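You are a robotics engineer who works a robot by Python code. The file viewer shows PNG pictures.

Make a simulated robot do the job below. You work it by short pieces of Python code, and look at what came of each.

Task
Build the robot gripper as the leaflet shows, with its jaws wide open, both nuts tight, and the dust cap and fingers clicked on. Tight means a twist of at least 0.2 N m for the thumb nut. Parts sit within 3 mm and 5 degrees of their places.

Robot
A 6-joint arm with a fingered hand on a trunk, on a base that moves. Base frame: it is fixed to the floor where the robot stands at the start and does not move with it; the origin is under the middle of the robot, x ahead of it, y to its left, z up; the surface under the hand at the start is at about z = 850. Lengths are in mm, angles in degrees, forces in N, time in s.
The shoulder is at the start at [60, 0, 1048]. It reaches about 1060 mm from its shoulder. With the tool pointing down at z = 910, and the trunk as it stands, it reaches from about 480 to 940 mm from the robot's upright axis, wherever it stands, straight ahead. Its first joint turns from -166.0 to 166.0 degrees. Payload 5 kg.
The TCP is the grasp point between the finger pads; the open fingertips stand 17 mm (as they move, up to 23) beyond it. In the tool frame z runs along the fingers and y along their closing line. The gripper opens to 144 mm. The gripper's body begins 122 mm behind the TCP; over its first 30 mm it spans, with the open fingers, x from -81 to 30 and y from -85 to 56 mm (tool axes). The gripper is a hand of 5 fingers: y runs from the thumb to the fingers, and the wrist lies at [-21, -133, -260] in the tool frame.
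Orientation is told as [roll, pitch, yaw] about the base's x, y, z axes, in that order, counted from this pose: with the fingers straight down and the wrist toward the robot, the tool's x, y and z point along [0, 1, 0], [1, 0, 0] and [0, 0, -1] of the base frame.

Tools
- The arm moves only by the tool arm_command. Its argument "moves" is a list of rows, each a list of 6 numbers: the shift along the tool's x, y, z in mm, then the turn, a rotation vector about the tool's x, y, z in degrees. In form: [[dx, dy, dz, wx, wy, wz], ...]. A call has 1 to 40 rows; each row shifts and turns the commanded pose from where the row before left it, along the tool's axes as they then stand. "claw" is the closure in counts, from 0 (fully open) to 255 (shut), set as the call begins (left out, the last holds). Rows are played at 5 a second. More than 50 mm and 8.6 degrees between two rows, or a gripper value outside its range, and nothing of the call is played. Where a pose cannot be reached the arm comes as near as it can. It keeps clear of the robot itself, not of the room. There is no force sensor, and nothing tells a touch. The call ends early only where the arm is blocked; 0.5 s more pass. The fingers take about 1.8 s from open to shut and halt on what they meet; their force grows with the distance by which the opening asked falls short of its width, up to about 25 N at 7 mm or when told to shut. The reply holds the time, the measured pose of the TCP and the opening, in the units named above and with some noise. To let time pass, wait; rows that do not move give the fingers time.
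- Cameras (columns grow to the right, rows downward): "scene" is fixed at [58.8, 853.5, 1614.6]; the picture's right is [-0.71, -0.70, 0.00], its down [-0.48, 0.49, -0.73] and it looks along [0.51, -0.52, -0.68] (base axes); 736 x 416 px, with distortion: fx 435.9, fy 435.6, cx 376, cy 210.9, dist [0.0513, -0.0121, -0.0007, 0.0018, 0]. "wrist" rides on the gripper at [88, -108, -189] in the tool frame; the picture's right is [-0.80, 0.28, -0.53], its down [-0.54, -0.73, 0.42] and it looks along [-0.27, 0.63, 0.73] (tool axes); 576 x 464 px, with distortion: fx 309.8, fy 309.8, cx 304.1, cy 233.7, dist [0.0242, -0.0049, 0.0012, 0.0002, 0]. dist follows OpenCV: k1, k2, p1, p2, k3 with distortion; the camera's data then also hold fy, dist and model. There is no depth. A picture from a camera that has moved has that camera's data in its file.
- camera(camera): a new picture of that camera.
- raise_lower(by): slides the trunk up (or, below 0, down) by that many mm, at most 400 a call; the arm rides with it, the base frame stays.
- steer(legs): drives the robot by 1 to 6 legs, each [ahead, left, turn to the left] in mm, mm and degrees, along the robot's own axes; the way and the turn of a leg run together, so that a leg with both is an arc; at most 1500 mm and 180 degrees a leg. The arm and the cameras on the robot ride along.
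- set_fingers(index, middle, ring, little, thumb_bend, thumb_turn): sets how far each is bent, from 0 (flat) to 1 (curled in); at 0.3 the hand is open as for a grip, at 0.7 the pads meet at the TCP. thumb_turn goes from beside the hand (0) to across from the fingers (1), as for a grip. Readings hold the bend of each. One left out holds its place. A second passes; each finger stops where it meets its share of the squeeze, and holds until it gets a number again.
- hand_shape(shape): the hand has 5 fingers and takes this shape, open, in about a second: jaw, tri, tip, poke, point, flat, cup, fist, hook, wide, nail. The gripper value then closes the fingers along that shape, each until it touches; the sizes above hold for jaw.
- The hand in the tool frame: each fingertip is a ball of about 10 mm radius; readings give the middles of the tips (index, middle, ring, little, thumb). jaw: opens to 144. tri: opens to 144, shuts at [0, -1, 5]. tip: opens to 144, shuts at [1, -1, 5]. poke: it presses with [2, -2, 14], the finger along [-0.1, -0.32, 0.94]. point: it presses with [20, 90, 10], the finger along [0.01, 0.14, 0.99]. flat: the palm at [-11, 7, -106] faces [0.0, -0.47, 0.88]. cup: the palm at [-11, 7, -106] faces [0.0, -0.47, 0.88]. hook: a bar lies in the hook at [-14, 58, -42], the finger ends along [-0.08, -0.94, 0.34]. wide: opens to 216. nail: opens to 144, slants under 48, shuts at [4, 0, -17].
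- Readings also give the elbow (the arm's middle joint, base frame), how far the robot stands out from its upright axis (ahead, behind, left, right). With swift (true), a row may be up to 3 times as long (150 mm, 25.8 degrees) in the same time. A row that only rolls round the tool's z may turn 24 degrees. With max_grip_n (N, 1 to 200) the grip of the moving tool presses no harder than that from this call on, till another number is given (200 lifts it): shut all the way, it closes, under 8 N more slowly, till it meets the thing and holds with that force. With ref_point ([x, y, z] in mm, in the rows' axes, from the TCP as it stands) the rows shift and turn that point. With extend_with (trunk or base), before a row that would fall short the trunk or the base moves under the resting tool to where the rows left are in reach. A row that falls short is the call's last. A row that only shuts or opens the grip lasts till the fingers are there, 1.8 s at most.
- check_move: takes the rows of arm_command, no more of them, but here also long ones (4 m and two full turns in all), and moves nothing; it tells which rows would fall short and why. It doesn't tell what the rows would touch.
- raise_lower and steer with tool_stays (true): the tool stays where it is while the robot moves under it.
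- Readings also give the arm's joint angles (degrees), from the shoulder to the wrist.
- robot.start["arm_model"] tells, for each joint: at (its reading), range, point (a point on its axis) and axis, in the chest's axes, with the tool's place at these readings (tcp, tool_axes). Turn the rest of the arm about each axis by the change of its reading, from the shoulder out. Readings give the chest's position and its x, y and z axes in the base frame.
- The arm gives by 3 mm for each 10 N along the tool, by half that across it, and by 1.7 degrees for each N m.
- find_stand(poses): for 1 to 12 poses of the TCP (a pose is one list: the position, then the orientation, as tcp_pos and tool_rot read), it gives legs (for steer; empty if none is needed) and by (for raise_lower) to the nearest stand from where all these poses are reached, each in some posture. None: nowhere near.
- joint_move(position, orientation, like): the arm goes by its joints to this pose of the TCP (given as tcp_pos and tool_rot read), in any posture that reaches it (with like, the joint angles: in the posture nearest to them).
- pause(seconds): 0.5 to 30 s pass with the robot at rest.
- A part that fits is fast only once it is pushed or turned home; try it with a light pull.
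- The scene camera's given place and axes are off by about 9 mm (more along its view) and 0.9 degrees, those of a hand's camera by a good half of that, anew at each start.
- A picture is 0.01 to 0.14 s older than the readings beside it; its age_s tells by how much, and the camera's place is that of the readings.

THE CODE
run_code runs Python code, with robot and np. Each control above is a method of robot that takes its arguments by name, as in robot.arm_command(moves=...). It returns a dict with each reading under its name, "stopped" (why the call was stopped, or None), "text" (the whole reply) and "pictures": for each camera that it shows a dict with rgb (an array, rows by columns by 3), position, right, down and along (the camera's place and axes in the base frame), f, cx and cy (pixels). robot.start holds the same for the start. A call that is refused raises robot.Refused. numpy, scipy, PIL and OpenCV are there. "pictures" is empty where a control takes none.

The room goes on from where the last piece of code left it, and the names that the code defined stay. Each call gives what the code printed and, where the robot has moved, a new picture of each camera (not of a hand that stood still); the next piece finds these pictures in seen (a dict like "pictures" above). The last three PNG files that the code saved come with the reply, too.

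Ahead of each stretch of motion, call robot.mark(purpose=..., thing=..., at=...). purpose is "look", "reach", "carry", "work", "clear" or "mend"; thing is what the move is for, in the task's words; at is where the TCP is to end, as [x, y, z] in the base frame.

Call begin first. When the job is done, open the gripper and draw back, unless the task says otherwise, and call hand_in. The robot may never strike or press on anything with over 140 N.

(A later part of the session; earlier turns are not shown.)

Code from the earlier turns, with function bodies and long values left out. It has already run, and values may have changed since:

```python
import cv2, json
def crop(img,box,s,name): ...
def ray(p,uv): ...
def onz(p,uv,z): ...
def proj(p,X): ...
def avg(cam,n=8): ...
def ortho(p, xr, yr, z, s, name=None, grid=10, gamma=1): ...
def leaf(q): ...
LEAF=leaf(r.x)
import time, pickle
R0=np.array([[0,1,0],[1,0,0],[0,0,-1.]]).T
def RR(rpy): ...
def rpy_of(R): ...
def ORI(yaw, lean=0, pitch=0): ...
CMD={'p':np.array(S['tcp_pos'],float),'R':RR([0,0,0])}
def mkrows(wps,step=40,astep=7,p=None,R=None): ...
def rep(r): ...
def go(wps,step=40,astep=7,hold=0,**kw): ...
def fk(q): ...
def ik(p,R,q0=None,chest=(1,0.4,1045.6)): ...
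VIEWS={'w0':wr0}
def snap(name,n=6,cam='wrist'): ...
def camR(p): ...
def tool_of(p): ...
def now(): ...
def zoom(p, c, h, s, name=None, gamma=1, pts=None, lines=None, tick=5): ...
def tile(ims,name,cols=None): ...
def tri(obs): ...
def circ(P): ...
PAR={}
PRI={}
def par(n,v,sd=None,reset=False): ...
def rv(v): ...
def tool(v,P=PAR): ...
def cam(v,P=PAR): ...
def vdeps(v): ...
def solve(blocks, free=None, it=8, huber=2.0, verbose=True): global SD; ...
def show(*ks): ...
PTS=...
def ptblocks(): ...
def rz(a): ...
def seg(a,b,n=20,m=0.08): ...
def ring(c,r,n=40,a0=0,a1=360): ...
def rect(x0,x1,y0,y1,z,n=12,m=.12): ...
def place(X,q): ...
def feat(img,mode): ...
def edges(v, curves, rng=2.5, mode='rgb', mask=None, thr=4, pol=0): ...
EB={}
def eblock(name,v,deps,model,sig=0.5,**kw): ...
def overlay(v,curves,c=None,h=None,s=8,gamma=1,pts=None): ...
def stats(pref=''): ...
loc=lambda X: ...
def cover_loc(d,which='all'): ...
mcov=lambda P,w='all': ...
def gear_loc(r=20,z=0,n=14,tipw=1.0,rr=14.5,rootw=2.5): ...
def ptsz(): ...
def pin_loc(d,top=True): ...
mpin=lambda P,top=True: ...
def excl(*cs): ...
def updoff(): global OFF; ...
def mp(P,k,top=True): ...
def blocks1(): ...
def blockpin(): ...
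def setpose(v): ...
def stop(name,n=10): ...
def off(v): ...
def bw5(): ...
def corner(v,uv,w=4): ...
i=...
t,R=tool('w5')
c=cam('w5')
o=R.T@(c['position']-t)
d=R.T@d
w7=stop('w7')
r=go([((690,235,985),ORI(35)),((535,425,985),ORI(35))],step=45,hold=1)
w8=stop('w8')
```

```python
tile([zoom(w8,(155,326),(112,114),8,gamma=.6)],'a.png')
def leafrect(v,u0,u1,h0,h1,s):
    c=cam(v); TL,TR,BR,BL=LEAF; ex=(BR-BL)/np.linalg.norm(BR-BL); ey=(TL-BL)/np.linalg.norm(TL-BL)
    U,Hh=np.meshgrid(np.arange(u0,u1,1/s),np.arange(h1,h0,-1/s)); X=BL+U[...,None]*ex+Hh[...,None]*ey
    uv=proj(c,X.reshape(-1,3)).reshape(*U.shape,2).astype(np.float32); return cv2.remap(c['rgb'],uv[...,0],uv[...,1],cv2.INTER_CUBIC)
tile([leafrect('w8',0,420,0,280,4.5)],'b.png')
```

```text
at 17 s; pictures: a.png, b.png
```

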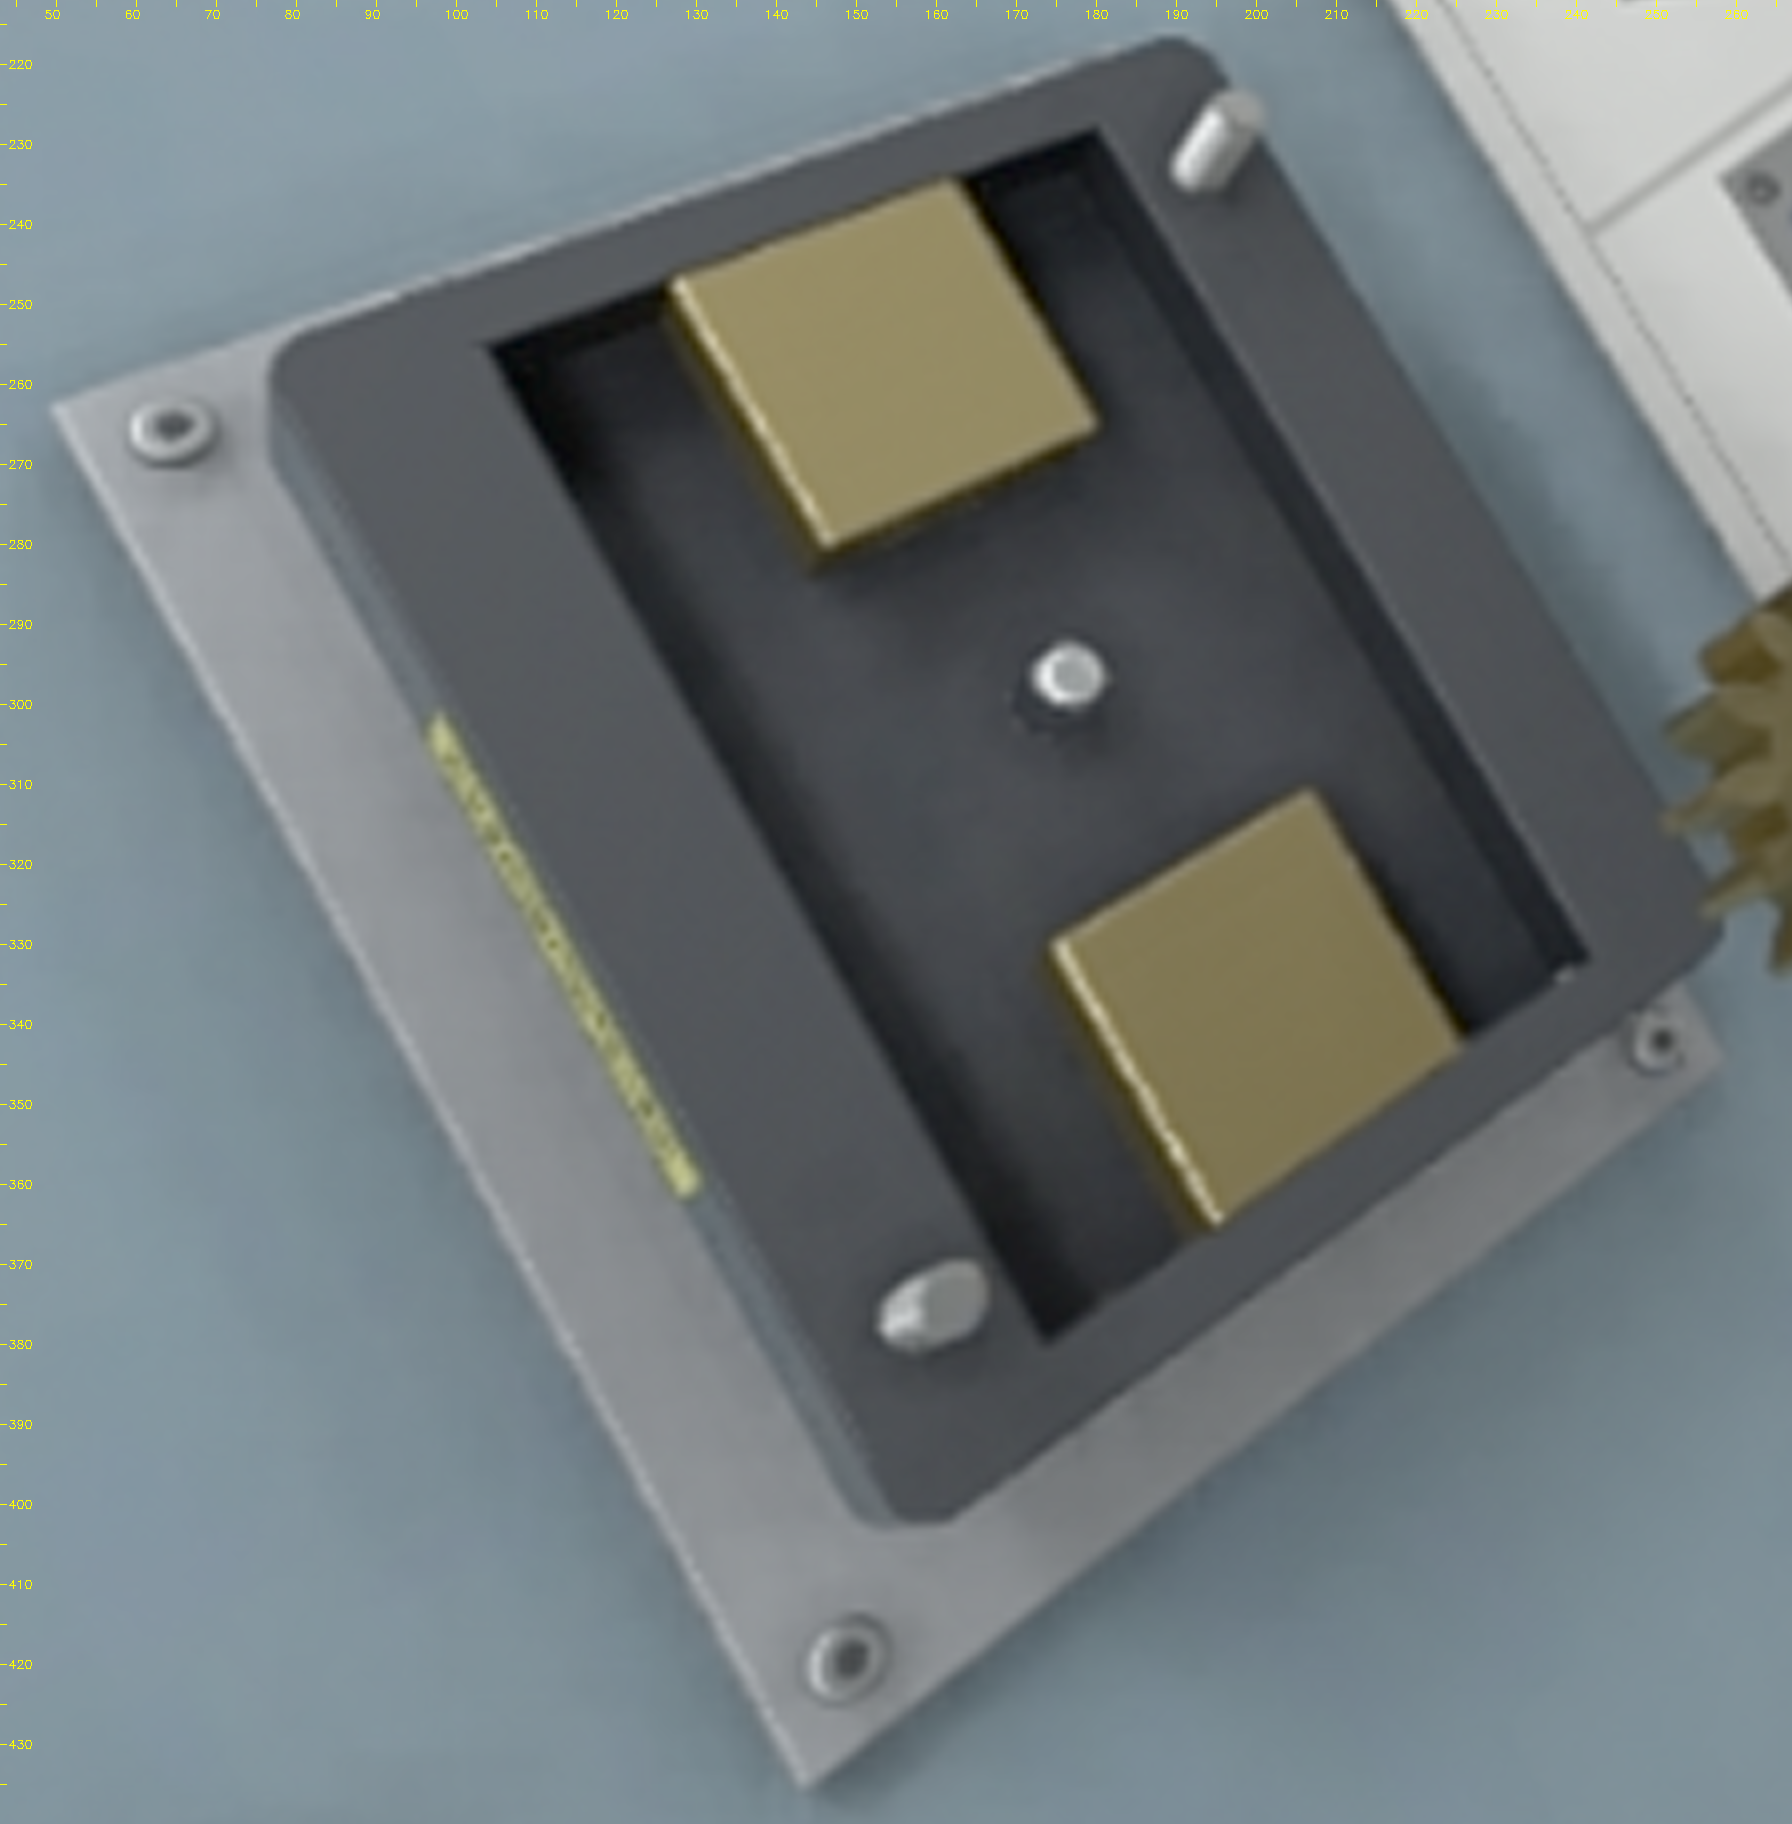

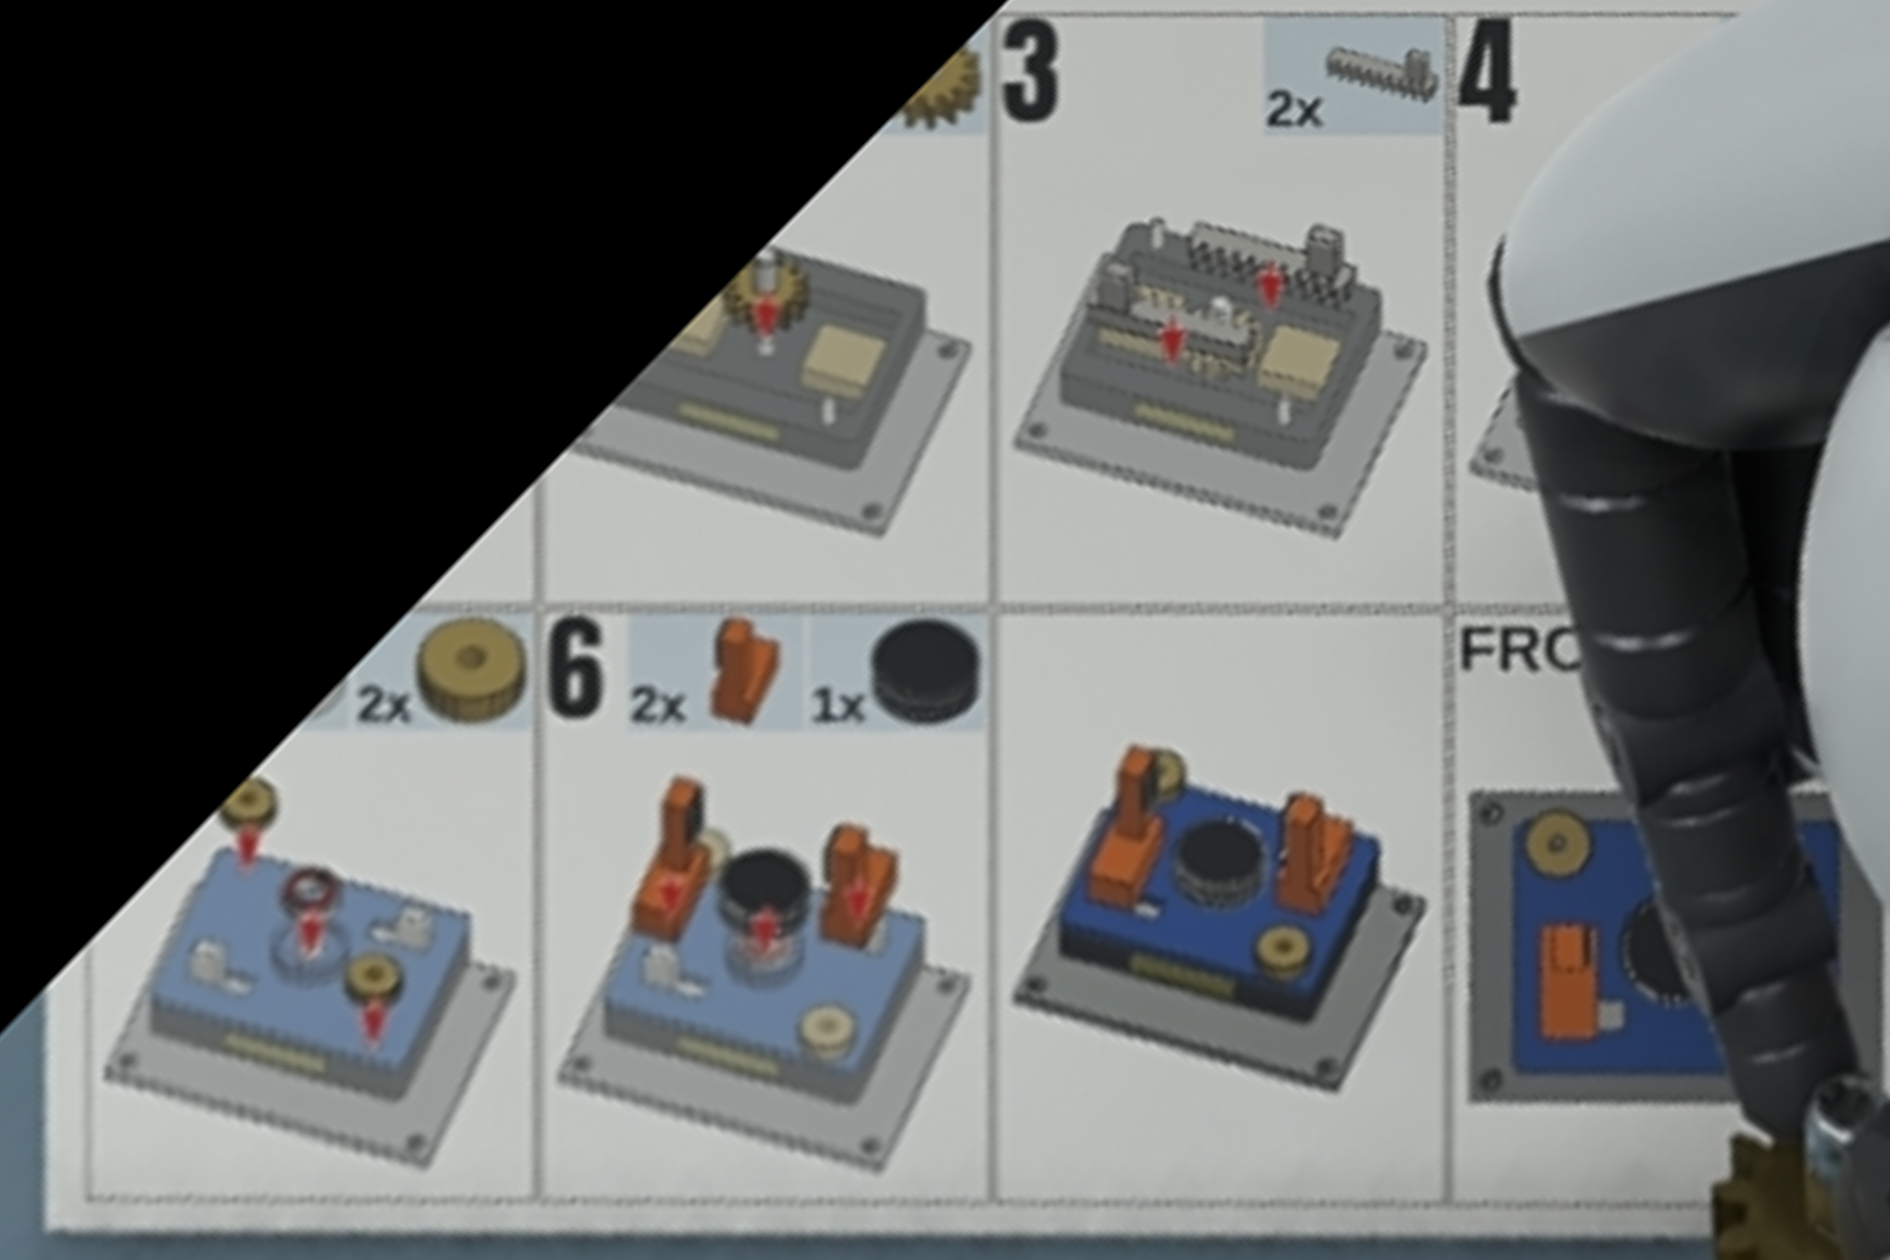

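```python
sp=lambda X,Y:(300+X/12-.5,240+Y/12-.5)
HP={'pin':((176.6,296.4),sp(638,487)),'b1':((206.8,310.3),sp(664,356)),'b2':((174.3,329.8),sp(792,448)),'b3':((146.3,280.7),sp(614,610)),'b4':((180.6,265.2),sp(486,516)),
'pl1':((49.2,262.6),sp(595,1135)),'pl2':((143.3,435.8),sp(1192,532)),'k1':((103.5,255),sp(557,790)),'k2':((180.4,227.6),sp(286,583)),'k3':((242,332.3),sp(718,203)),
'st1':((163,373.5),sp(988,372)),'st2':((197.7,226.2),sp(275,468)),'sc1':((64.5,265.2),sp(588,1060)),'sc2':((149.3,419.3),sp(1128,525))}
H3={k:tri([(cam('w8'),a),(cam('s0'),b)]) for k,(a,b) in HP.items()}
for k,v in H3.items(): print(k,v[0].round(1),v[1])
d=H3['pl2'][0]-H3['pl1'][0]; hy=np.degrees(np.arctan2(d[1],d[0])); print(hy)
hc=H3['pin'][0].copy(); hc[2]=np.mean([H3[k][0][2] for k in('b1','b2','b3','b4','k1','k2','k3')])
for k,v in H3.items(): print(k,((v[0]-hc)@rz(hy)).round(1))
```

```text
pin [489.6 473.8 900.1] [array([ 0.76, -0.77]), array([0.35, 0.18])]
b1 [506.2 451.8 902.1] [array([ 0.63, -0.65]), array([0.29, 0.16])]
b2 [476.6 449.6 900.7] [array([ 0.48, -0.58]), array([0.23, 0.09])]
b3 [473.2 495.3 901.5] [array([ 0.53, -0.51]), array([0.23, 0.11])]
b4 [503.  497.4 902. ] [array([ 0.48, -0.42]), array([0.21, 0.13])]
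pl1 [424.1 548.8 858. ] [array([ 0.13, -0.11]), array([0.05, 0.01])]
pl2 [435.4 389.7 859. ] [array([ 0.11, -0.24]), array([ 0.07, -0.01])]
k1 [453.6 526.7 901.7] [array([ 0.57, -0.5 ]), array([0.23, 0.11])]
k2 [517.3 530.6 902.3] [array([-0.03,  0.02]), array([-0.02, -0.02])]
k3 [525.5 420.1 901.6] [array([ 0.36, -0.39]), array([0.17, 0.09])]
st1 [453.3 425.  919.9] [array([ 0.49, -0.76]), array([0.24, 0.05])]
st2 [527.  522.5 916.5] [array([ 0.68, -0.49]), array([0.27, 0.23])]
sc1 [432.6 541.6 862.3] [array([ 0.59, -0.53]), array([0.26, 0.1 ])]
sc2 [443.  398.1 861.9] [array([ 0.38, -0.76]), array([0.24, 0.01])]
-85.93330449842759
pin [ 0.   0.  -1.6]
b1 [23.2 15.   0.4]
b2 [ 23.3 -14.7  -1. ]
b3 [-22.6 -14.8  -0.2]
b4 [-22.5  15.    0.3]
pl1 [-79.4 -60.  -43.7]
pl2 [ 80.1 -60.  -42.7]
k1 [-55.3 -32.1  -0. ]
k2 [-54.7  31.6   0.6]
k3 [56.2 31.9 -0.1]
st1 [ 46.2 -39.7  18.1]
st2 [-45.9  40.7  14.8]
sc1 [-71.6 -52.1 -39.4]
sc2 [ 72.2 -51.8 -39.8]
at 17 s; pictures: none, as the robot has not moved
```

```python
def prism(poly,z0,z1):
    p=np.array(poly,float)[:,:2]
    if np.cross(p[1]-p[0],p[2]-p[1])<0: p=p[::-1]
    e=np.roll(p,-1,0)-p; n=np.c_[e[:,1],-e[:,0]]; n/=np.linalg.norm(n,axis=1,keepdims=True)
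    return np.r_[np.c_[n,0*n[:,0]],[[0,0,1],[0,0,-1]]],np.r_[(n*p).sum(1),z1,-z0]
def box(x0,x1,y0,y1,z0,z1): return prism([(x0,y0),(x1,y0),(x1,y1),(x0,y1)],z0,z1)
def cyl(c,r,z0,z1,n=24): return prism(ring((c[0],c[1],0),r,n),z0,z1)
def hit(o,D,solids,shrink=0.):
    T=np.full(len(D),np.inf)
    for N,d in solids:
        den=D@N.T; num=d-shrink-N@o
        with np.errstate(all='ignore'): t=num/den
        te=np.where(den<0,t,-np.inf).max(1); tx=np.where(den>0,t,np.inf).min(1)
        ok=(te<tx)&(te>0); T=np.where(ok,np.minimum(T,te),T)
    return T
def qR(q): return rz(q[3]) if len(q)==4 else rv([q[4],q[5],0])@rz(q[3])
def frame(k,v,P):
    q=P[k]
    if k[0]=='H':   # held: pose in the hand's level frame (ahead,left,up)
        t,Rt=tool(HV.get(v,v),P); A=Rt@R0.T; return t+A@q[:3],A@qR(q)
    return q[:3],qR(q)
HV={}
def world(k,v,P,C): o,R=frame(k,v,P); return [X@R.T+o for X in C]
def inpoly(*polys):
    ps=[np.float32(p) for p in polys]
    return lambda u: all(cv2.pointPolygonTest(p,(float(u[0]),float(u[1])),False)<0 for p in ps)
def visible(k,v,curves,solids,sil=False,others=()):
    c=cam(v); o,R=frame(k,v,PAR); oc=R.T@(c['position']-o); X=np.concatenate(curves)
    ok=hit(oc,X-oc,solids,0.15)>0.999
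    Xw=X@R.T+o
    for k2,s2 in others:
        o2,R2=frame(k2,v,PAR); oc2=R2.T@(c['position']-o2); ok&=hit(oc2,(Xw-o2)@R2-oc2,s2,-0.8)>0.999
    if sil:
        uv=proj(c,Xw).reshape(-1,2); n=[]
        i=0
        for C in curves:
            t=np.gradient(uv[i:i+len(C)],axis=0); t/=np.linalg.norm(t,axis=1,keepdims=True)+1e-9; n.append(np.c_[t[:,1],-t[:,0]]); i+=len(C)
        n=np.concatenate(n); fr=[np.isinf(hit(oc,ray(c,uv+s*n)@R,solids))&np.isinf(hit(oc,ray(c,uv+3*s*n)@R,solids)) for s in(.5,-.5)]
        ok&=fr[0]|fr[1]
    return ok
def mblock(name,k,dk,v,loc,sol=None,sil=False,others=(),sig=.7,**kw):
    C=loc(PAR[dk]); idx,pts,n=edges(v,world(k,v,PAR,C),**kw)
    if sol is not None and len(idx):
        ok=visible(k,v,C,sol(PAR[dk]),sil,others)[idx]; idx,pts,n=idx[ok],pts[ok],n[ok]
    cache={}
    def f(P):
        if not len(idx): return np.zeros(0)
        key=P[dk].tobytes()
        if cache.get('k')!=key: cache['k']=key; cache['X']=np.concatenate(loc(P[dk]))[idx]
        o,R=frame(k,v,P); return ((proj(cam(v,P),cache['X']@R.T+o).reshape(-1,2)-pts)*n).sum(1)/sig
    deps=[k,dk]+vdeps(v)+(vdeps(HV[v]) if v in HV and k[0]=='H' else [])
    EB[name+'@'+v]=(name+'@'+v,deps,f,pts,sig); return EB[name+'@'+v][:3]
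def vis_curves(k,dk,v,loc,sol,others=()):
    C=loc(PAR[dk]); ok=visible(k,v,C,sol(PAR[dk]),False,others); out=[];i=0
    for X in world(k,v,PAR,C):
        m=ok[i:i+len(X)]; i+=len(X); s=None
        for j in range(len(X)+1):
            if j<len(X) and m[j]: s=j if s is None else s
            elif s is not None:
                if j-s>1: out.append(X[s:j])
                s=None
    return out
# housing, origin at the top face centre
par('hou',[*hc,hy],reset=True)
par('houd',[80,60,-43,63,49,55.5,32,23,15,-0.3,46,40,16,2.8,-1.6,3.3,-11],[.05,.05,2,1,1,1,1,1,1,1,.3,.3,2,.5,2,1,1],reset=True)
def hou_loc(d,w='all'):
    pL,pW,pz,L,W,kL,kW,b0,bW,bz,sx,sy,sh,sr,ph,pr,fz=d; C=[]
    if w in('all','plate'): C+=rect(-pL,pL,-pW,pW,pz,70,.03)
    if w in('all','body'): C+=rect(-L,L,-W,W,0,60,.08)
    if w in('all','pocket'): C+=rect(-kL,kL,-kW,kW,0,50,.03)
    if w in('all','brass'): C+=[x for i,x in enumerate(rect(b0,kL,-bW,bW,bz,24,.08)) if i!=1]+[x for i,x in enumerate(rect(-kL,-b0,-bW,bW,bz,24,.08)) if i!=3]
    if w in('all','pin'): C+=[ring((0,0,ph),pr,24)]
    if w in('all','stud'): C+=[ring((sx,-sy,sh),sr,20),ring((-sx,sy,sh),sr,20)]
    return C
def hou_sol(d):
    pL,pW,pz,L,W,kL,kW,b0,bW,bz,sx,sy,sh,sr,ph,pr,fz=d
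    return [box(-pL,pL,-pW,pW,pz-4,pz),box(-L,L,-W,W,pz,fz),box(-L,-kL,-W,W,fz,0),box(kL,L,-W,W,fz,0),box(-L,L,kW,W,fz,0),box(-L,L,-W,-kW,fz,0),box(b0,kL,-bW,bW,fz,bz),box(-kL,-b0,-bW,bW,fz,bz),cyl((sx,-sy),sr,0,sh),cyl((-sx,sy),sr,0,sh),cyl((0,0),pr,fz,ph)]
# pinion, origin at gear top centre
par('geard',[20,1.0,2.6,21.9,5,10,14.4],[.05,.4,.4,.3,.05,1,.05],reset=True)
def gear_curves(d,w='all'):
    r,tw,rw,sh,sr,th,rr=d; C=[]
    if w in('all','teeth','top'): C+=gear_loc(r,0,14,tw,rr,rw)
    if w in('all','teeth'):
        C+=gear_loc(r,-th,14,tw,rr,rw)
        for k in range(14):
            for s in(1,-1): C.append(seg((r,s*tw,0),(r,s*tw,-th),8,.12)@rz(360/14*k).T)
    if w in('all','shaft'): C+=[ring((0,0,sh-.4),sr,40)]
    return C
def gear_sol(d):
    r,tw,rw,sh,sr,th,rr=d
    return [cyl((0,0),rr+.6,-th,0,28),cyl((0,0),sr,0,sh-.4)]+[prism(np.array([(rr-1,-rw,0),(rr+1,-rw,0),(r,-tw,0),(r,tw,0),(rr+1,rw,0),(rr-1,rw,0)])@rz(360/14*k).T,-th,0) for k in range(14)]
t,R=tool('w5'); q=(R@R0.T).T@(PAR['pin'][:3]-t)
par('Hpin',[q[0]-1.5,q[1],q[2],PAR['pin'][3]-35+10,0,0],[3,3,.5,20,1.5,1.5],reset=True); print(PAR['Hpin'])
tile([overlay('w8',vis_curves('hou','houd','w8',hou_loc,hou_sol),s=4,gamma=.7),overlay('s0',vis_curves('hou','houd','s0',hou_loc,hou_sol),s=9,gamma=.7),overlay('w7',vis_curves('Hpin','geard','w7',gear_curves,gear_sol),s=12,gamma=.7)],'a.png',2)
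```

```text
[ -2.05769707   2.36532822 -19.22392066 -22.18104725   0.           0.        ]
at 17 s; pictures: a.png
```

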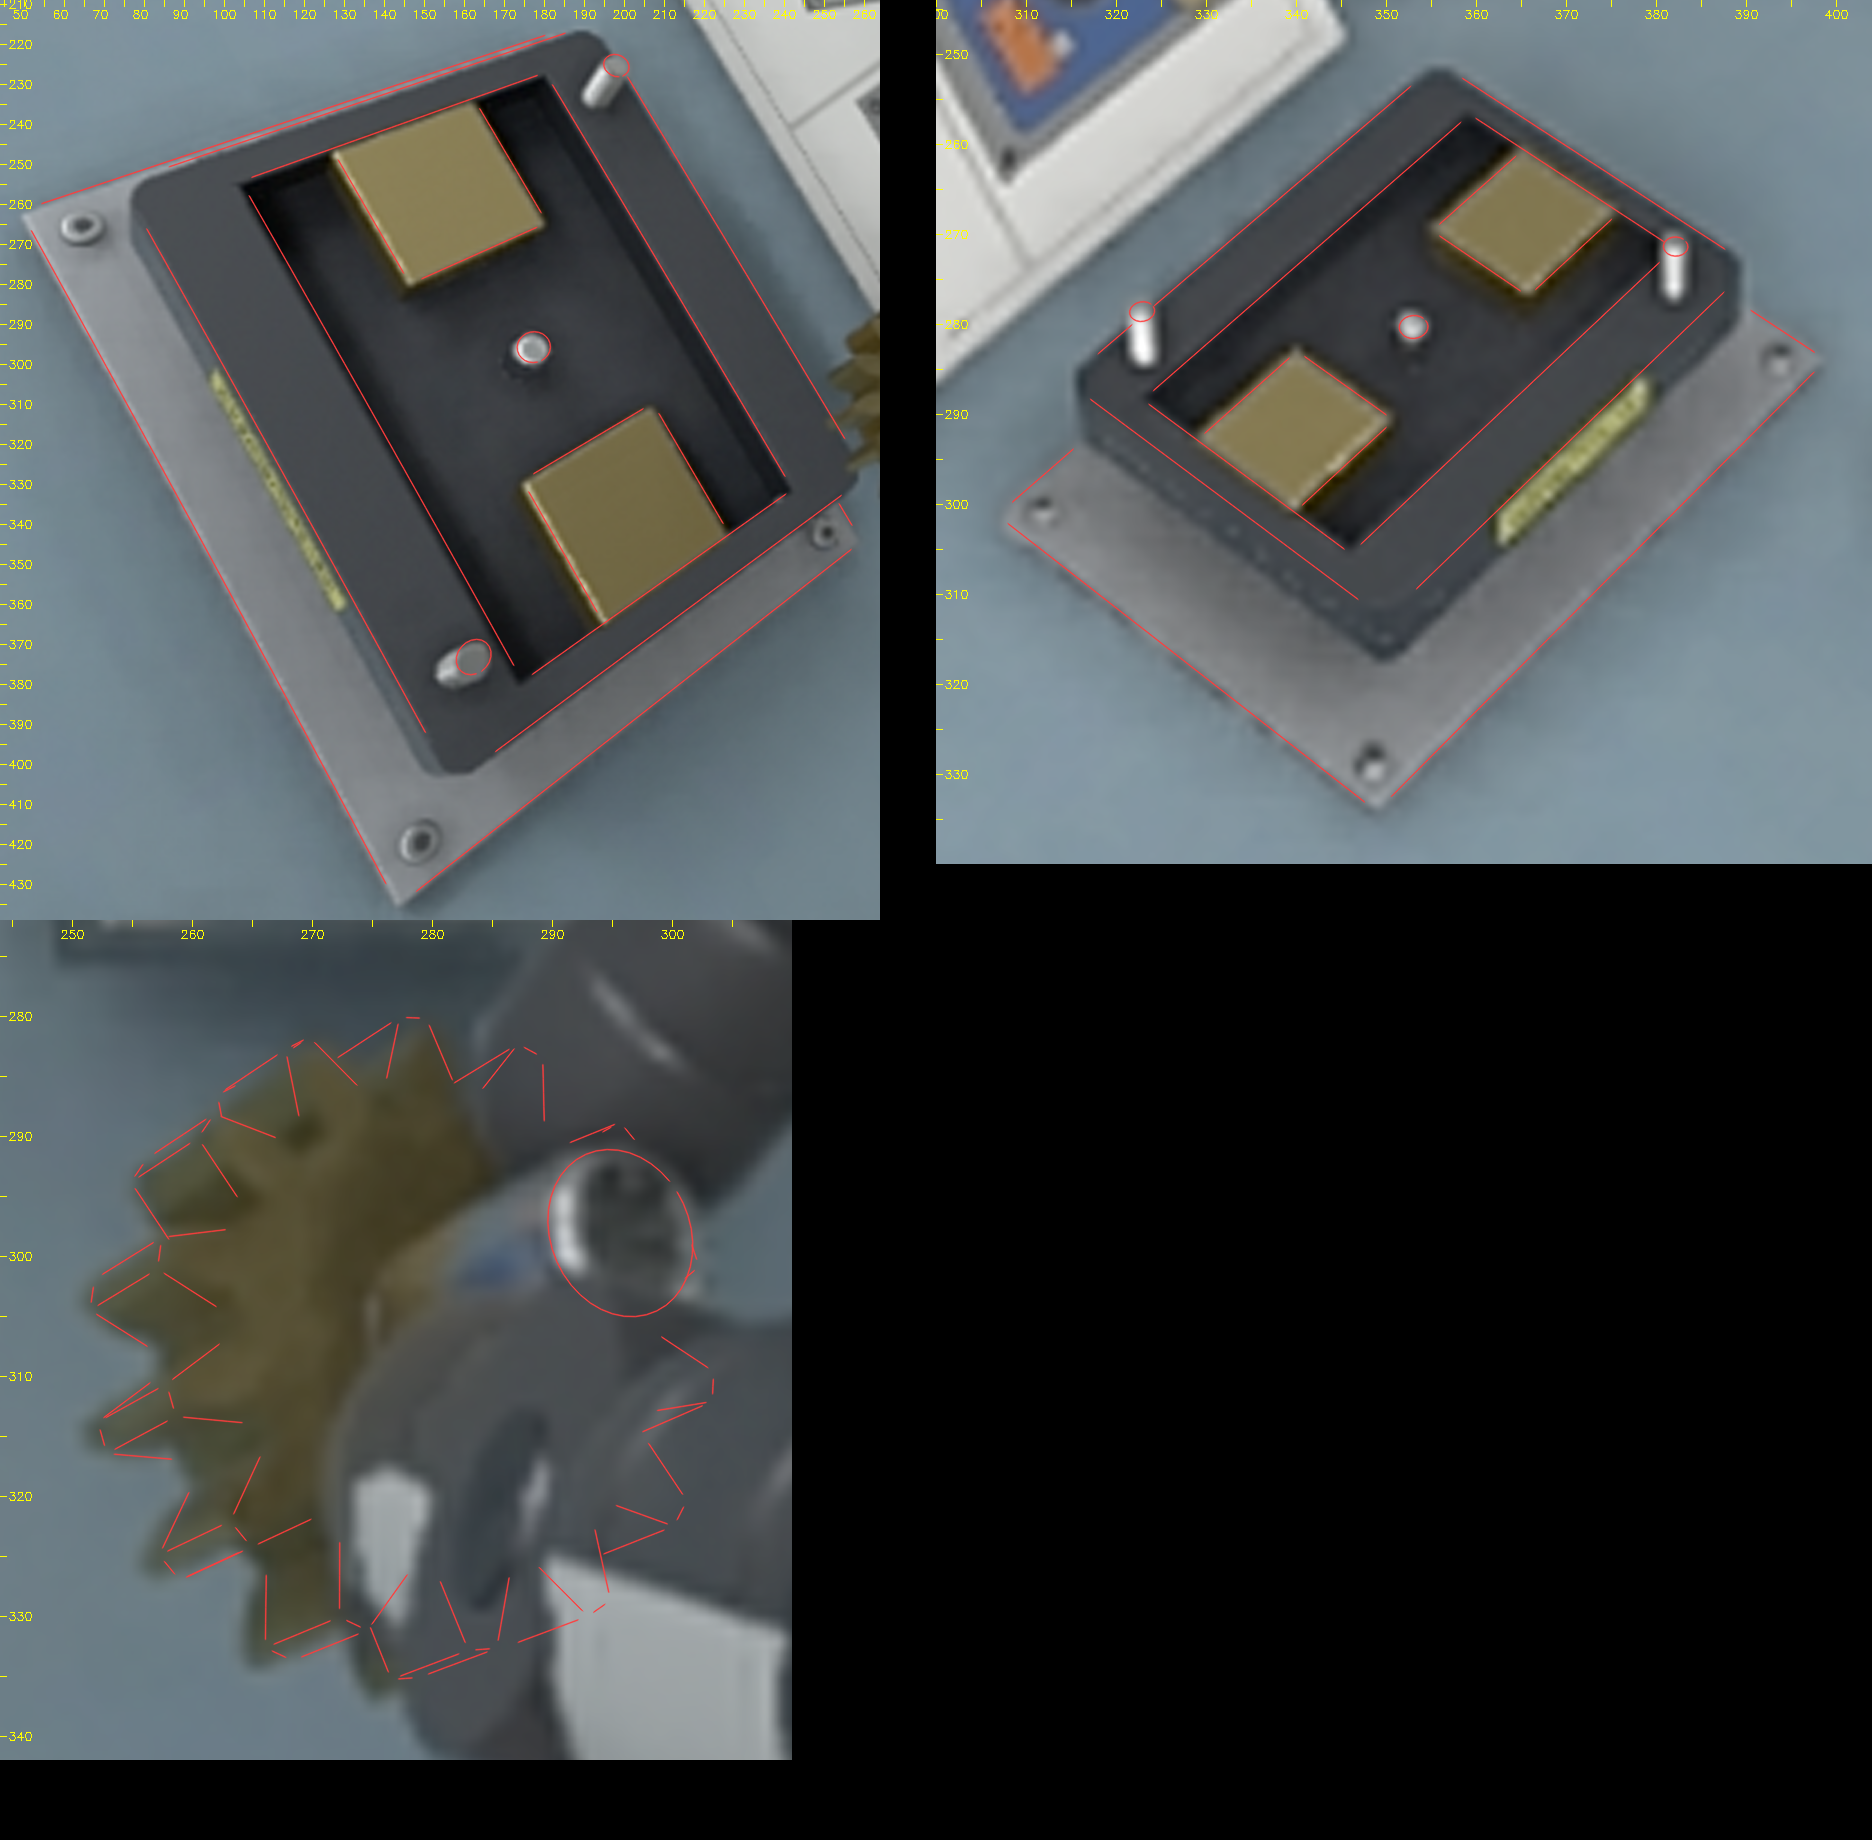

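```python
zt=PAR['pin'][2]; c4=cam('w4')
A=onz(c4,[(220.6,84.2),(272,136.5)],zt); ry=np.degrees(np.arctan2(*(A[0]-A[1])[1::-1])); 
pc=PAR['p_r2p'].copy(); print(pc,ry,zt); o=np.r_[pc[:2],zt]
print(((A-o)@rz(ry)).round(1))
print(((onz(c4,[(213.8,91.2),(219.5,97),(225,102.2),(230.3,108),(235.7,113.2),(246,124),(251.5,129.2),(256.7,134.3),(262,140),(219.8,92.2),(236,109),(257,130)],zt)-o)@rz(ry)).round(1).tolist())
print(((onz(c4,[(263.2,112.5),(268.8,109.3),(277,117.5),(272.5,121.3)],pc[2])-o)@rz(ry)).round(1).tolist())
print(PAR['p_r1p'],PAR['p_r1a'],onz(cam('w0'),[(103.2,125.2),(145,114.3)],zt))
```

```text
[855.86142236 335.04847538 887.46971253] 111.7468887041281 863.2851082018009
[[ 66.3  -7.4   0. ]
 [-12.8  -7.4   0. ]]
[[62.2, 9.0, 0.0], [53.9, 9.1, 0.0], [46.2, 8.7, 0.0], [38.0, 9.2, 0.0], [30.3, 8.9, 0.0], [14.6, 9.4, 0.0], [6.6, 9.0, 0.0], [-1.1, 8.8, 0.0], [-9.5, 9.2, 0.0], [58.5, 3.1, 0.0], [34.2, 3.6, 0.0], [2.6, 3.3, 0.0]]
[[6.6, 4.6, 24.2], [6.4, -6.3, 24.2], [-5.6, -6.6, 24.2], [-6.4, 3.7, 24.2]]
[791.80399048 204.02169581 887.63719535] [777.10562527 203.5046552  863.70857728] [[777.42659005 203.69810957 863.2851082 ]
 [851.31960534 176.34559008 863.2851082 ]]
at 17 s; pictures: none, as the robot has not moved
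```

```python
PITCH=np.pi*2.5
par('rackd',[-12.6,-5.4,4.9,10.4,6,5,24,10,1.0,2.9],[1,.6,.6,.6,.5,.3,1,1,.3,.3],reset=True)
def rack_curves(d,w='all'):
    xa,yb,yr,yt,pl,pw,ph,th,tw,rw=d; xb=xa+10*PITCH; C=[]
    if w in('all','body'):
        for z in(0,-th): C+=[seg((xa,yb,z),(xb,yb,z),70,.02),seg((xa,yb,z),(xa,yr,z),10),seg((xb,yb,z),(xb,yr,z),10)]
        for x in(xa,xb): C+=[seg((x,yb,0),(x,yb,-th),8,.15)]
    if w in('all','teeth'):
        for k in range(10):
            x=xa+(k+.5)*PITCH
            C+=[seg((x+s*rw,yr,0),(x+s*tw,yt,0),5,.15) for s in(1,-1)]
    if w in('all','post'): C+=rect(-pl,pl,-pw,pw,ph,10,.15)+[seg((a*pl,b*pw,0),(a*pl,b*pw,ph),16,.1) for a in(1,-1) for b in(1,-1)]
    return C
def rack_sol(d):
    xa,yb,yr,yt,pl,pw,ph,th,tw,rw=d; xb=xa+10*PITCH
    return [box(xa,xb,yb,yr,-th,0),box(-pl,pl,-pw,pw,-1,ph)]+[prism([(x-rw,yr-1),(x+rw,yr-1),(x+rw,yr),(x+tw,yt),(x-tw,yt),(x-rw,yr)],-th,0) for x in xa+(np.arange(10)+.5)*PITCH]
par('rk2',[*(o+rz(ry)@[0,-1.5,0]),ry],reset=True); a=np.degrees(np.arctan2(176.35-203.7,851.3-777.4))
par('rk1',[*(np.array([777.3,203.6,zt])+rz(a)@[12.6,5.4,0]),a],reset=True)
HM={'w4':inpoly([(288,262),(305,232),(335,195),(390,145),(576,100),(576,464),(480,345),(350,410),(258,372),(258,328),(322,322),(330,285),(300,284)])}
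HM['w3']=HM['w5']=HM['w2']=HM['w4']
HM['w1']=inpoly([(292,252),(305,225),(335,185),(390,145),(576,100),(576,464),(480,345),(350,420),(252,385),(252,338),(322,338),(330,285),(300,274)])
HM['w7']=HM['w8']=HM['w6']=inpoly([(280,282),(296,258),(335,195),(390,145),(576,100),(576,464),(480,345),(345,382),(276,345),(270,325),(270,312),(284,300)])
HM['w0']=None; HM['s0']=None
GM=lambda u:HM['w7'](u)
NOG=lambda u:HM['w7'](u) and np.hypot(u[0]-278,u[1]-308)>31
def houblocks(v,mask=None,rng=2,others=(),parts=('plate','body','pocket','brass','pin','stud'),sig=.7):
    B=[]
    for w in parts:
        B.append(mblock('h'+w,'hou','houd',v,lambda d,w=w:hou_loc(d,w),hou_sol,mode='yel' if w=='brass' else 'rgb',rng=rng,mask=mask,others=others,thr=3,sig=sig*(1.5 if w in('plate','body') else 1)))
    return B
def rackblocks(k,v,mask=None,rng=1.5,others=(),sig=.8,thr=2.5):
    return [mblock(k+w,k,'rackd',v,lambda d,w=w:rack_curves(d,w),rack_sol,rng=rng,mask=mask,others=others,thr=thr,sig=sig) for w in('body','teeth','post')]
PTS['l1']['w8']=(307.3,221.7); 
setpose('w6');
def blocks2(rng=1.5):
    B=blocks1()+blockpin()+bw5()
    B+=houblocks('w8',NOG,rng)+houblocks('s0',None,min(rng,1.2),sig=.8)
    for v in('w0','w1','w2','w3','w4','w5','w7'): B+=rackblocks('rk2',v,HM[v],rng)
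    for v in('w0','w4','w5','w7','w8'): B+=rackblocks('rk1',v,HM[v],rng)
    for v in('w7','w8'): B.append(eblock('cov',v,['cov','covd'],lambda P:mcov(P,'plate'),mode='blue',rng=rng+1,sig=.7))
    for v in('w7','w8'):
        B.append(mblock('Hg','Hpin','geard',v,lambda d:gear_curves(d,'teeth'),gear_sol,sil=True,mode='yel',rng=1.5,mask=GM,thr=3))
    B.append(('sh',['Hpin','geard','mount'],lambda P:(proj(cam('w7',P),world('Hpin','w7',P,[np.array([[0,0,P['geard'][3]]])])[0])-(296.2,297.6))/.3))
    B.append(('hz',['Hpin','pin','d_w5'],lambda P:(frame('Hpin','w5',P)[0][2:]-P['pin'][2])/.15))
    B.append(('zs',['rk1','rk2','pin'],lambda P:np.array([P['rk1'][2]-P['rk2'][2]])/.1))
    return B
i=1
t0=time.time()
for rng in(3,2,1.5): B=blocks2(rng); solve(B,it=4)
print(time.time()-t0); stats(); show('mount','scene','hou','houd','Hpin','geard','rackd','rk1','rk2','pin','cov','covd',*['d_w%d'%i for i in(0,1,2,3,4,5,7,8)])
```

```text
cost 2254.6
cost 1267.9
cost 1005.4
37.975985050201416
{'cov@w0': (65, 0.07), 'cov@w1': (393, 0.08), 'boss@w1': (190, 0.16), 'cov@w2': (182, 0.08), 'boss@w2': (132, 0.12), 'cov@s0': (106, 0.25), 'pin@w0': (61, 0.36), 'pin@w1': (88, 0.22), 'pin@w2': (90, 0.19), 'cov@w3': (177, 0.08), 'boss@w3': (113, 0.15), 'cov@w4': (66, 0.06), 'pin@w4': (90, 0.14), 'pin@w5': (114, 0.19), 'cov@w5': (35, 0.14), 'hplate@w8': (213, 0.18), 'hbody@w8': (225, 0.15), 'hpocket@w8': (198, 0.14), 'hbrass@w8': (144, 0.09), 'hpin@w8': (24, 0.2), 'hstud@w8': (38, 0.34), 'hplate@s0': (116, 0.19), 'hbody@s0': (90, 0.1), 'hpocket@s0': (132, 0.09), 'hbrass@s0': (72, 0.19), 'hpin@s0': (8, 0.15), 'hstud@s0': (9, 0.47), 'rk2body@w0': (57, 0.1), 'rk2teeth@w0': (50, 0.1), 'rk2post@w0': (33, 0.36), 'rk2body@w1': (40, 0.09), 'rk2teeth@w1': (43, 0.16), 'rk2post@w1': (41, 0.24), 'rk2body@w2':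 (41, 0.13), 'rk2teeth@w2': (60, 0.09), 'rk2post@w2': (41, 0.13), 'rk2body@w3': (69, 0.11), 'rk2teeth@w3': (60, 0.22), 'rk2post@w3': (71, 0.28), 'rk2body@w4': (72, 0.11), 'rk2teeth@w4': (60, 0.13), 'rk2post@w4': (55, 0.3), 'rk2body@w5': (73, 0.13), 'rk2teeth@w5': (60, 0.13), 'rk2post@w5': (63, 0.31), 'rk2body@w7': (72, 0.15), 'rk2teeth@w7': (60, 0.1), 'rk2post@w7': (48, 0.37), 'rk1body@w0': (84, 0.25), 'rk1teeth@w0': (31, 0.23), 'rk1post@w0': (41, 0.33), 'rk1body@w4': (82, 0.25), 'rk1teeth@w4': (16, 0.21), 'rk1post@w4': (51, 0.44), 'rk1body@w5': (75, 0.31), 'rk1teeth@w5': (12, 0.23), 'rk1post@w5': (65, 0.18), 'rk1body@w7': (61, 0.27), 'rk1teeth@w7': (22, 0.23), 'rk1post@w7': (48, 0.34), 'rk1body@w8': (36, 0.33), 'rk1teeth@w8': (56, 0.34), 'rk1post@w8': (29, 0.31), 'cov@w7': (100, 0.05), 'cov@w8': (127, 0.26), 'Hg@w7': (78, 0.18), 'Hg@w8': (79, 0.28)}
mount [-5.99  4.76  2.71  0.39 -0.17  0.3 ] +- [0.53 0.66 0.63 0.08 0.06 0.1 ]
scene [ 1.16 -9.13  9.41  0.12 -0.05 -0.21] +- [2.68 2.19 3.1  0.14 0.2  0.13]
hou [490.21 473.49 900.86 -85.92] +- [0.84 0.65 0.86 0.11]
houd [ 79.99  59.98 -44.61  63.37  49.45  55.52  32.42  23.01  15.23  -0.28  46.25  40.15  16.03   2.97  -1.59   3.15 -11.  ] +- [0.05 0.05 0.36 0.11 0.1  0.09 0.07 0.09 0.06 0.2  0.14 0.13 0.39 0.09 0.46 0.12 1.  ]
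Hpin [ -2.53   2.02 -19.2  -26.88  -0.85   1.96] +- [0.54 0.4  0.47 0.36 0.56 0.66]
geard [19.96  0.89  2.03 21.97  5.   11.37 14.4 ] +- [0.05 0.09 0.16 0.28 0.05 0.42 0.05]
rackd [-13.31  -5.6    6.28  10.64   6.8    4.93  23.41  10.87   1.11   3.52] +- [0.08 0.09 0.41 0.41 0.05 0.06 0.13 0.2  0.23 0.23]
rk1 [791.09 203.33 864.31 -20.99] +- [0.72 0.43 0.72 0.23]
rk2 [856.34 334.41 864.32 111.01] +- [0.79 0.53 0.72 0.21]
pin [756.7  153.86 863.12   2.8 ] +- [0.68 0.43 0.6  0.22]
cov [556.77 232.56 857.1   11.61] +- [0.7  0.49 0.71 0.11]
covd [63.24 49.24 46.1  40.02  3.13 20.21 49.88 21.07 31.97 17.87 14.2  10.64  6.41  6.07] +- [0.09 0.07 0.09 0.09 0.04 0.07 0.1  0.07 0.07 0.06 0.05 0.6  0.04 0.72]
d_w0 [-0.09 -0.94 -0.62 -0.08 -0.02  0.03] +- [0.65 0.57 0.64 0.05 0.05 0.04]
d_w1 [-0.61  0.62 -0.05  0.   -0.04 -0.  ] +- [0.33 0.33 0.37 0.05 0.05 0.03]
d_w2 [ 0.19 -0.14 -0.61 -0.05  0.06 -0.01] +- [0.31 0.31 0.33 0.05 0.04 0.03]
d_w3 [ 0.49  0.31  0.02  0.01 -0.   -0.05] +- [0.32 0.31 0.34 0.05 0.04 0.03]
d_w4 [-0.22  0.43  0.42  0.02 -0.01 -0.01] +- [0.33 0.33 0.34 0.05 0.06 0.03]
d_w5 [ 0.57 -1.03  0.31  0.    0.   -0.03] +- [0.34 0.34 0.34 0.05 0.06 0.03]
d_w7 [-0.86  1.1  -0.2  -0.02  0.01  0.04] +- [0.32 0.33 0.36 0.05 0.06 0.03]
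d_w8 [ 0.52 -0.28  0.69  0.08  0.06  0.03] +- [0.56 0.52 0.5  0.05 0.05 0.04]
at 17 s; pictures: none, as the robot has not moved
```

```python
def gearblocks():
    B=[]
    for v,k,m in(('w1','pin0',excl((253,277,7))),('w2','pin0',excl((284,343,25),(273,323,9))),('w4','pin',excl((284,343,25),(281,309,10))),('w5','pin',excl((282,345,23),(294,297,11)))):
        B.append(mblock('gs',k,'geard',v,lambda d:gear_curves(d,'teeth'),gear_sol,sil=True,mode='yel',rng=1.5,mask=m,thr=3))
    return B
m,sd=PRI['houd']; sd[:2]=.3; sd[10:12]=.1
m,sd=PRI['covd']; m[2:4]=46,40; sd[2:4]=.04
for rng in(1.5,1.5): B=blocks2(rng)+gearblocks(); solve(B,it=3)
show('mount','scene','hou','houd','Hpin','geard','rackd','rk1','rk2','pin','cov','covd')
tile([overlay('w7',vis_curves('Hpin','geard','w7',gear_curves,gear_sol),s=12,gamma=.7),overlay('w5',vis_curves('pin','geard','w5',gear_curves,gear_sol),s=12,gamma=.7),overlay('w4',vis_curves('rk2','rackd','w4',rack_curves,rack_sol),s=10,gamma=.7),overlay('w5',vis_curves('rk1','rackd','w5',rack_curves,rack_sol),s=10,gamma=.7)],'a.png',2)
```

```text
cost 1038.4
cost 986.3
mount [-5.97  4.68  2.44  0.4  -0.15  0.31] +- [0.53 0.65 0.6  0.08 0.06 0.1 ]
scene [  2.83 -11.34   9.51   0.18   0.02  -0.19] +- [2.67 2.33 3.07 0.14 0.2  0.13]
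hou [489.88 473.32 902.12 -85.94] +- [0.83 0.63 0.89 0.11]
houd [ 79.7   59.7  -44.61  63.12  49.25  55.3   32.29  22.92  15.17  -0.27  46.03  40.01  16.05   2.95  -1.58   3.14 -11.  ] +- [0.16 0.14 0.46 0.14 0.11 0.11 0.08 0.09 0.06 0.2  0.09 0.08 0.39 0.09 0.45 0.12 1.  ]
Hpin [ -2.51   2.07 -19.27 -26.6   -0.63   1.9 ] +- [0.52 0.39 0.46 0.35 0.53 0.61]
geard [19.84  0.97  2.16 22.    5.   11.21 14.4 ] +- [0.04 0.05 0.1  0.28 0.05 0.2  0.05]
rackd [-13.26  -5.58   6.36  10.67   6.81   5.02  23.31  11.36   1.12   3.55] +- [0.08 0.09 0.42 0.42 0.05 0.06 0.13 0.21 0.23 0.23]
rk1 [790.86 203.28 864.56 -21.33] +- [0.71 0.43 0.7  0.23]
rk2 [856.24 334.44 864.56 111.03] +- [0.77 0.52 0.7  0.21]
pin [756.77 153.86 863.06   2.78] +- [0.67 0.42 0.59 0.17]
cov [556.63 232.6  857.4   11.63] +- [0.69 0.49 0.67 0.11]
covd [63.2  49.23 46.02 40.    3.13 20.2  49.86 21.06 31.95 17.86 14.19 10.72  6.4   6.23] +- [0.06 0.05 0.04 0.04 0.04 0.07 0.08 0.06 0.07 0.05 0.05 0.59 0.04 0.7 ]
at 17 s; pictures: a.png
```

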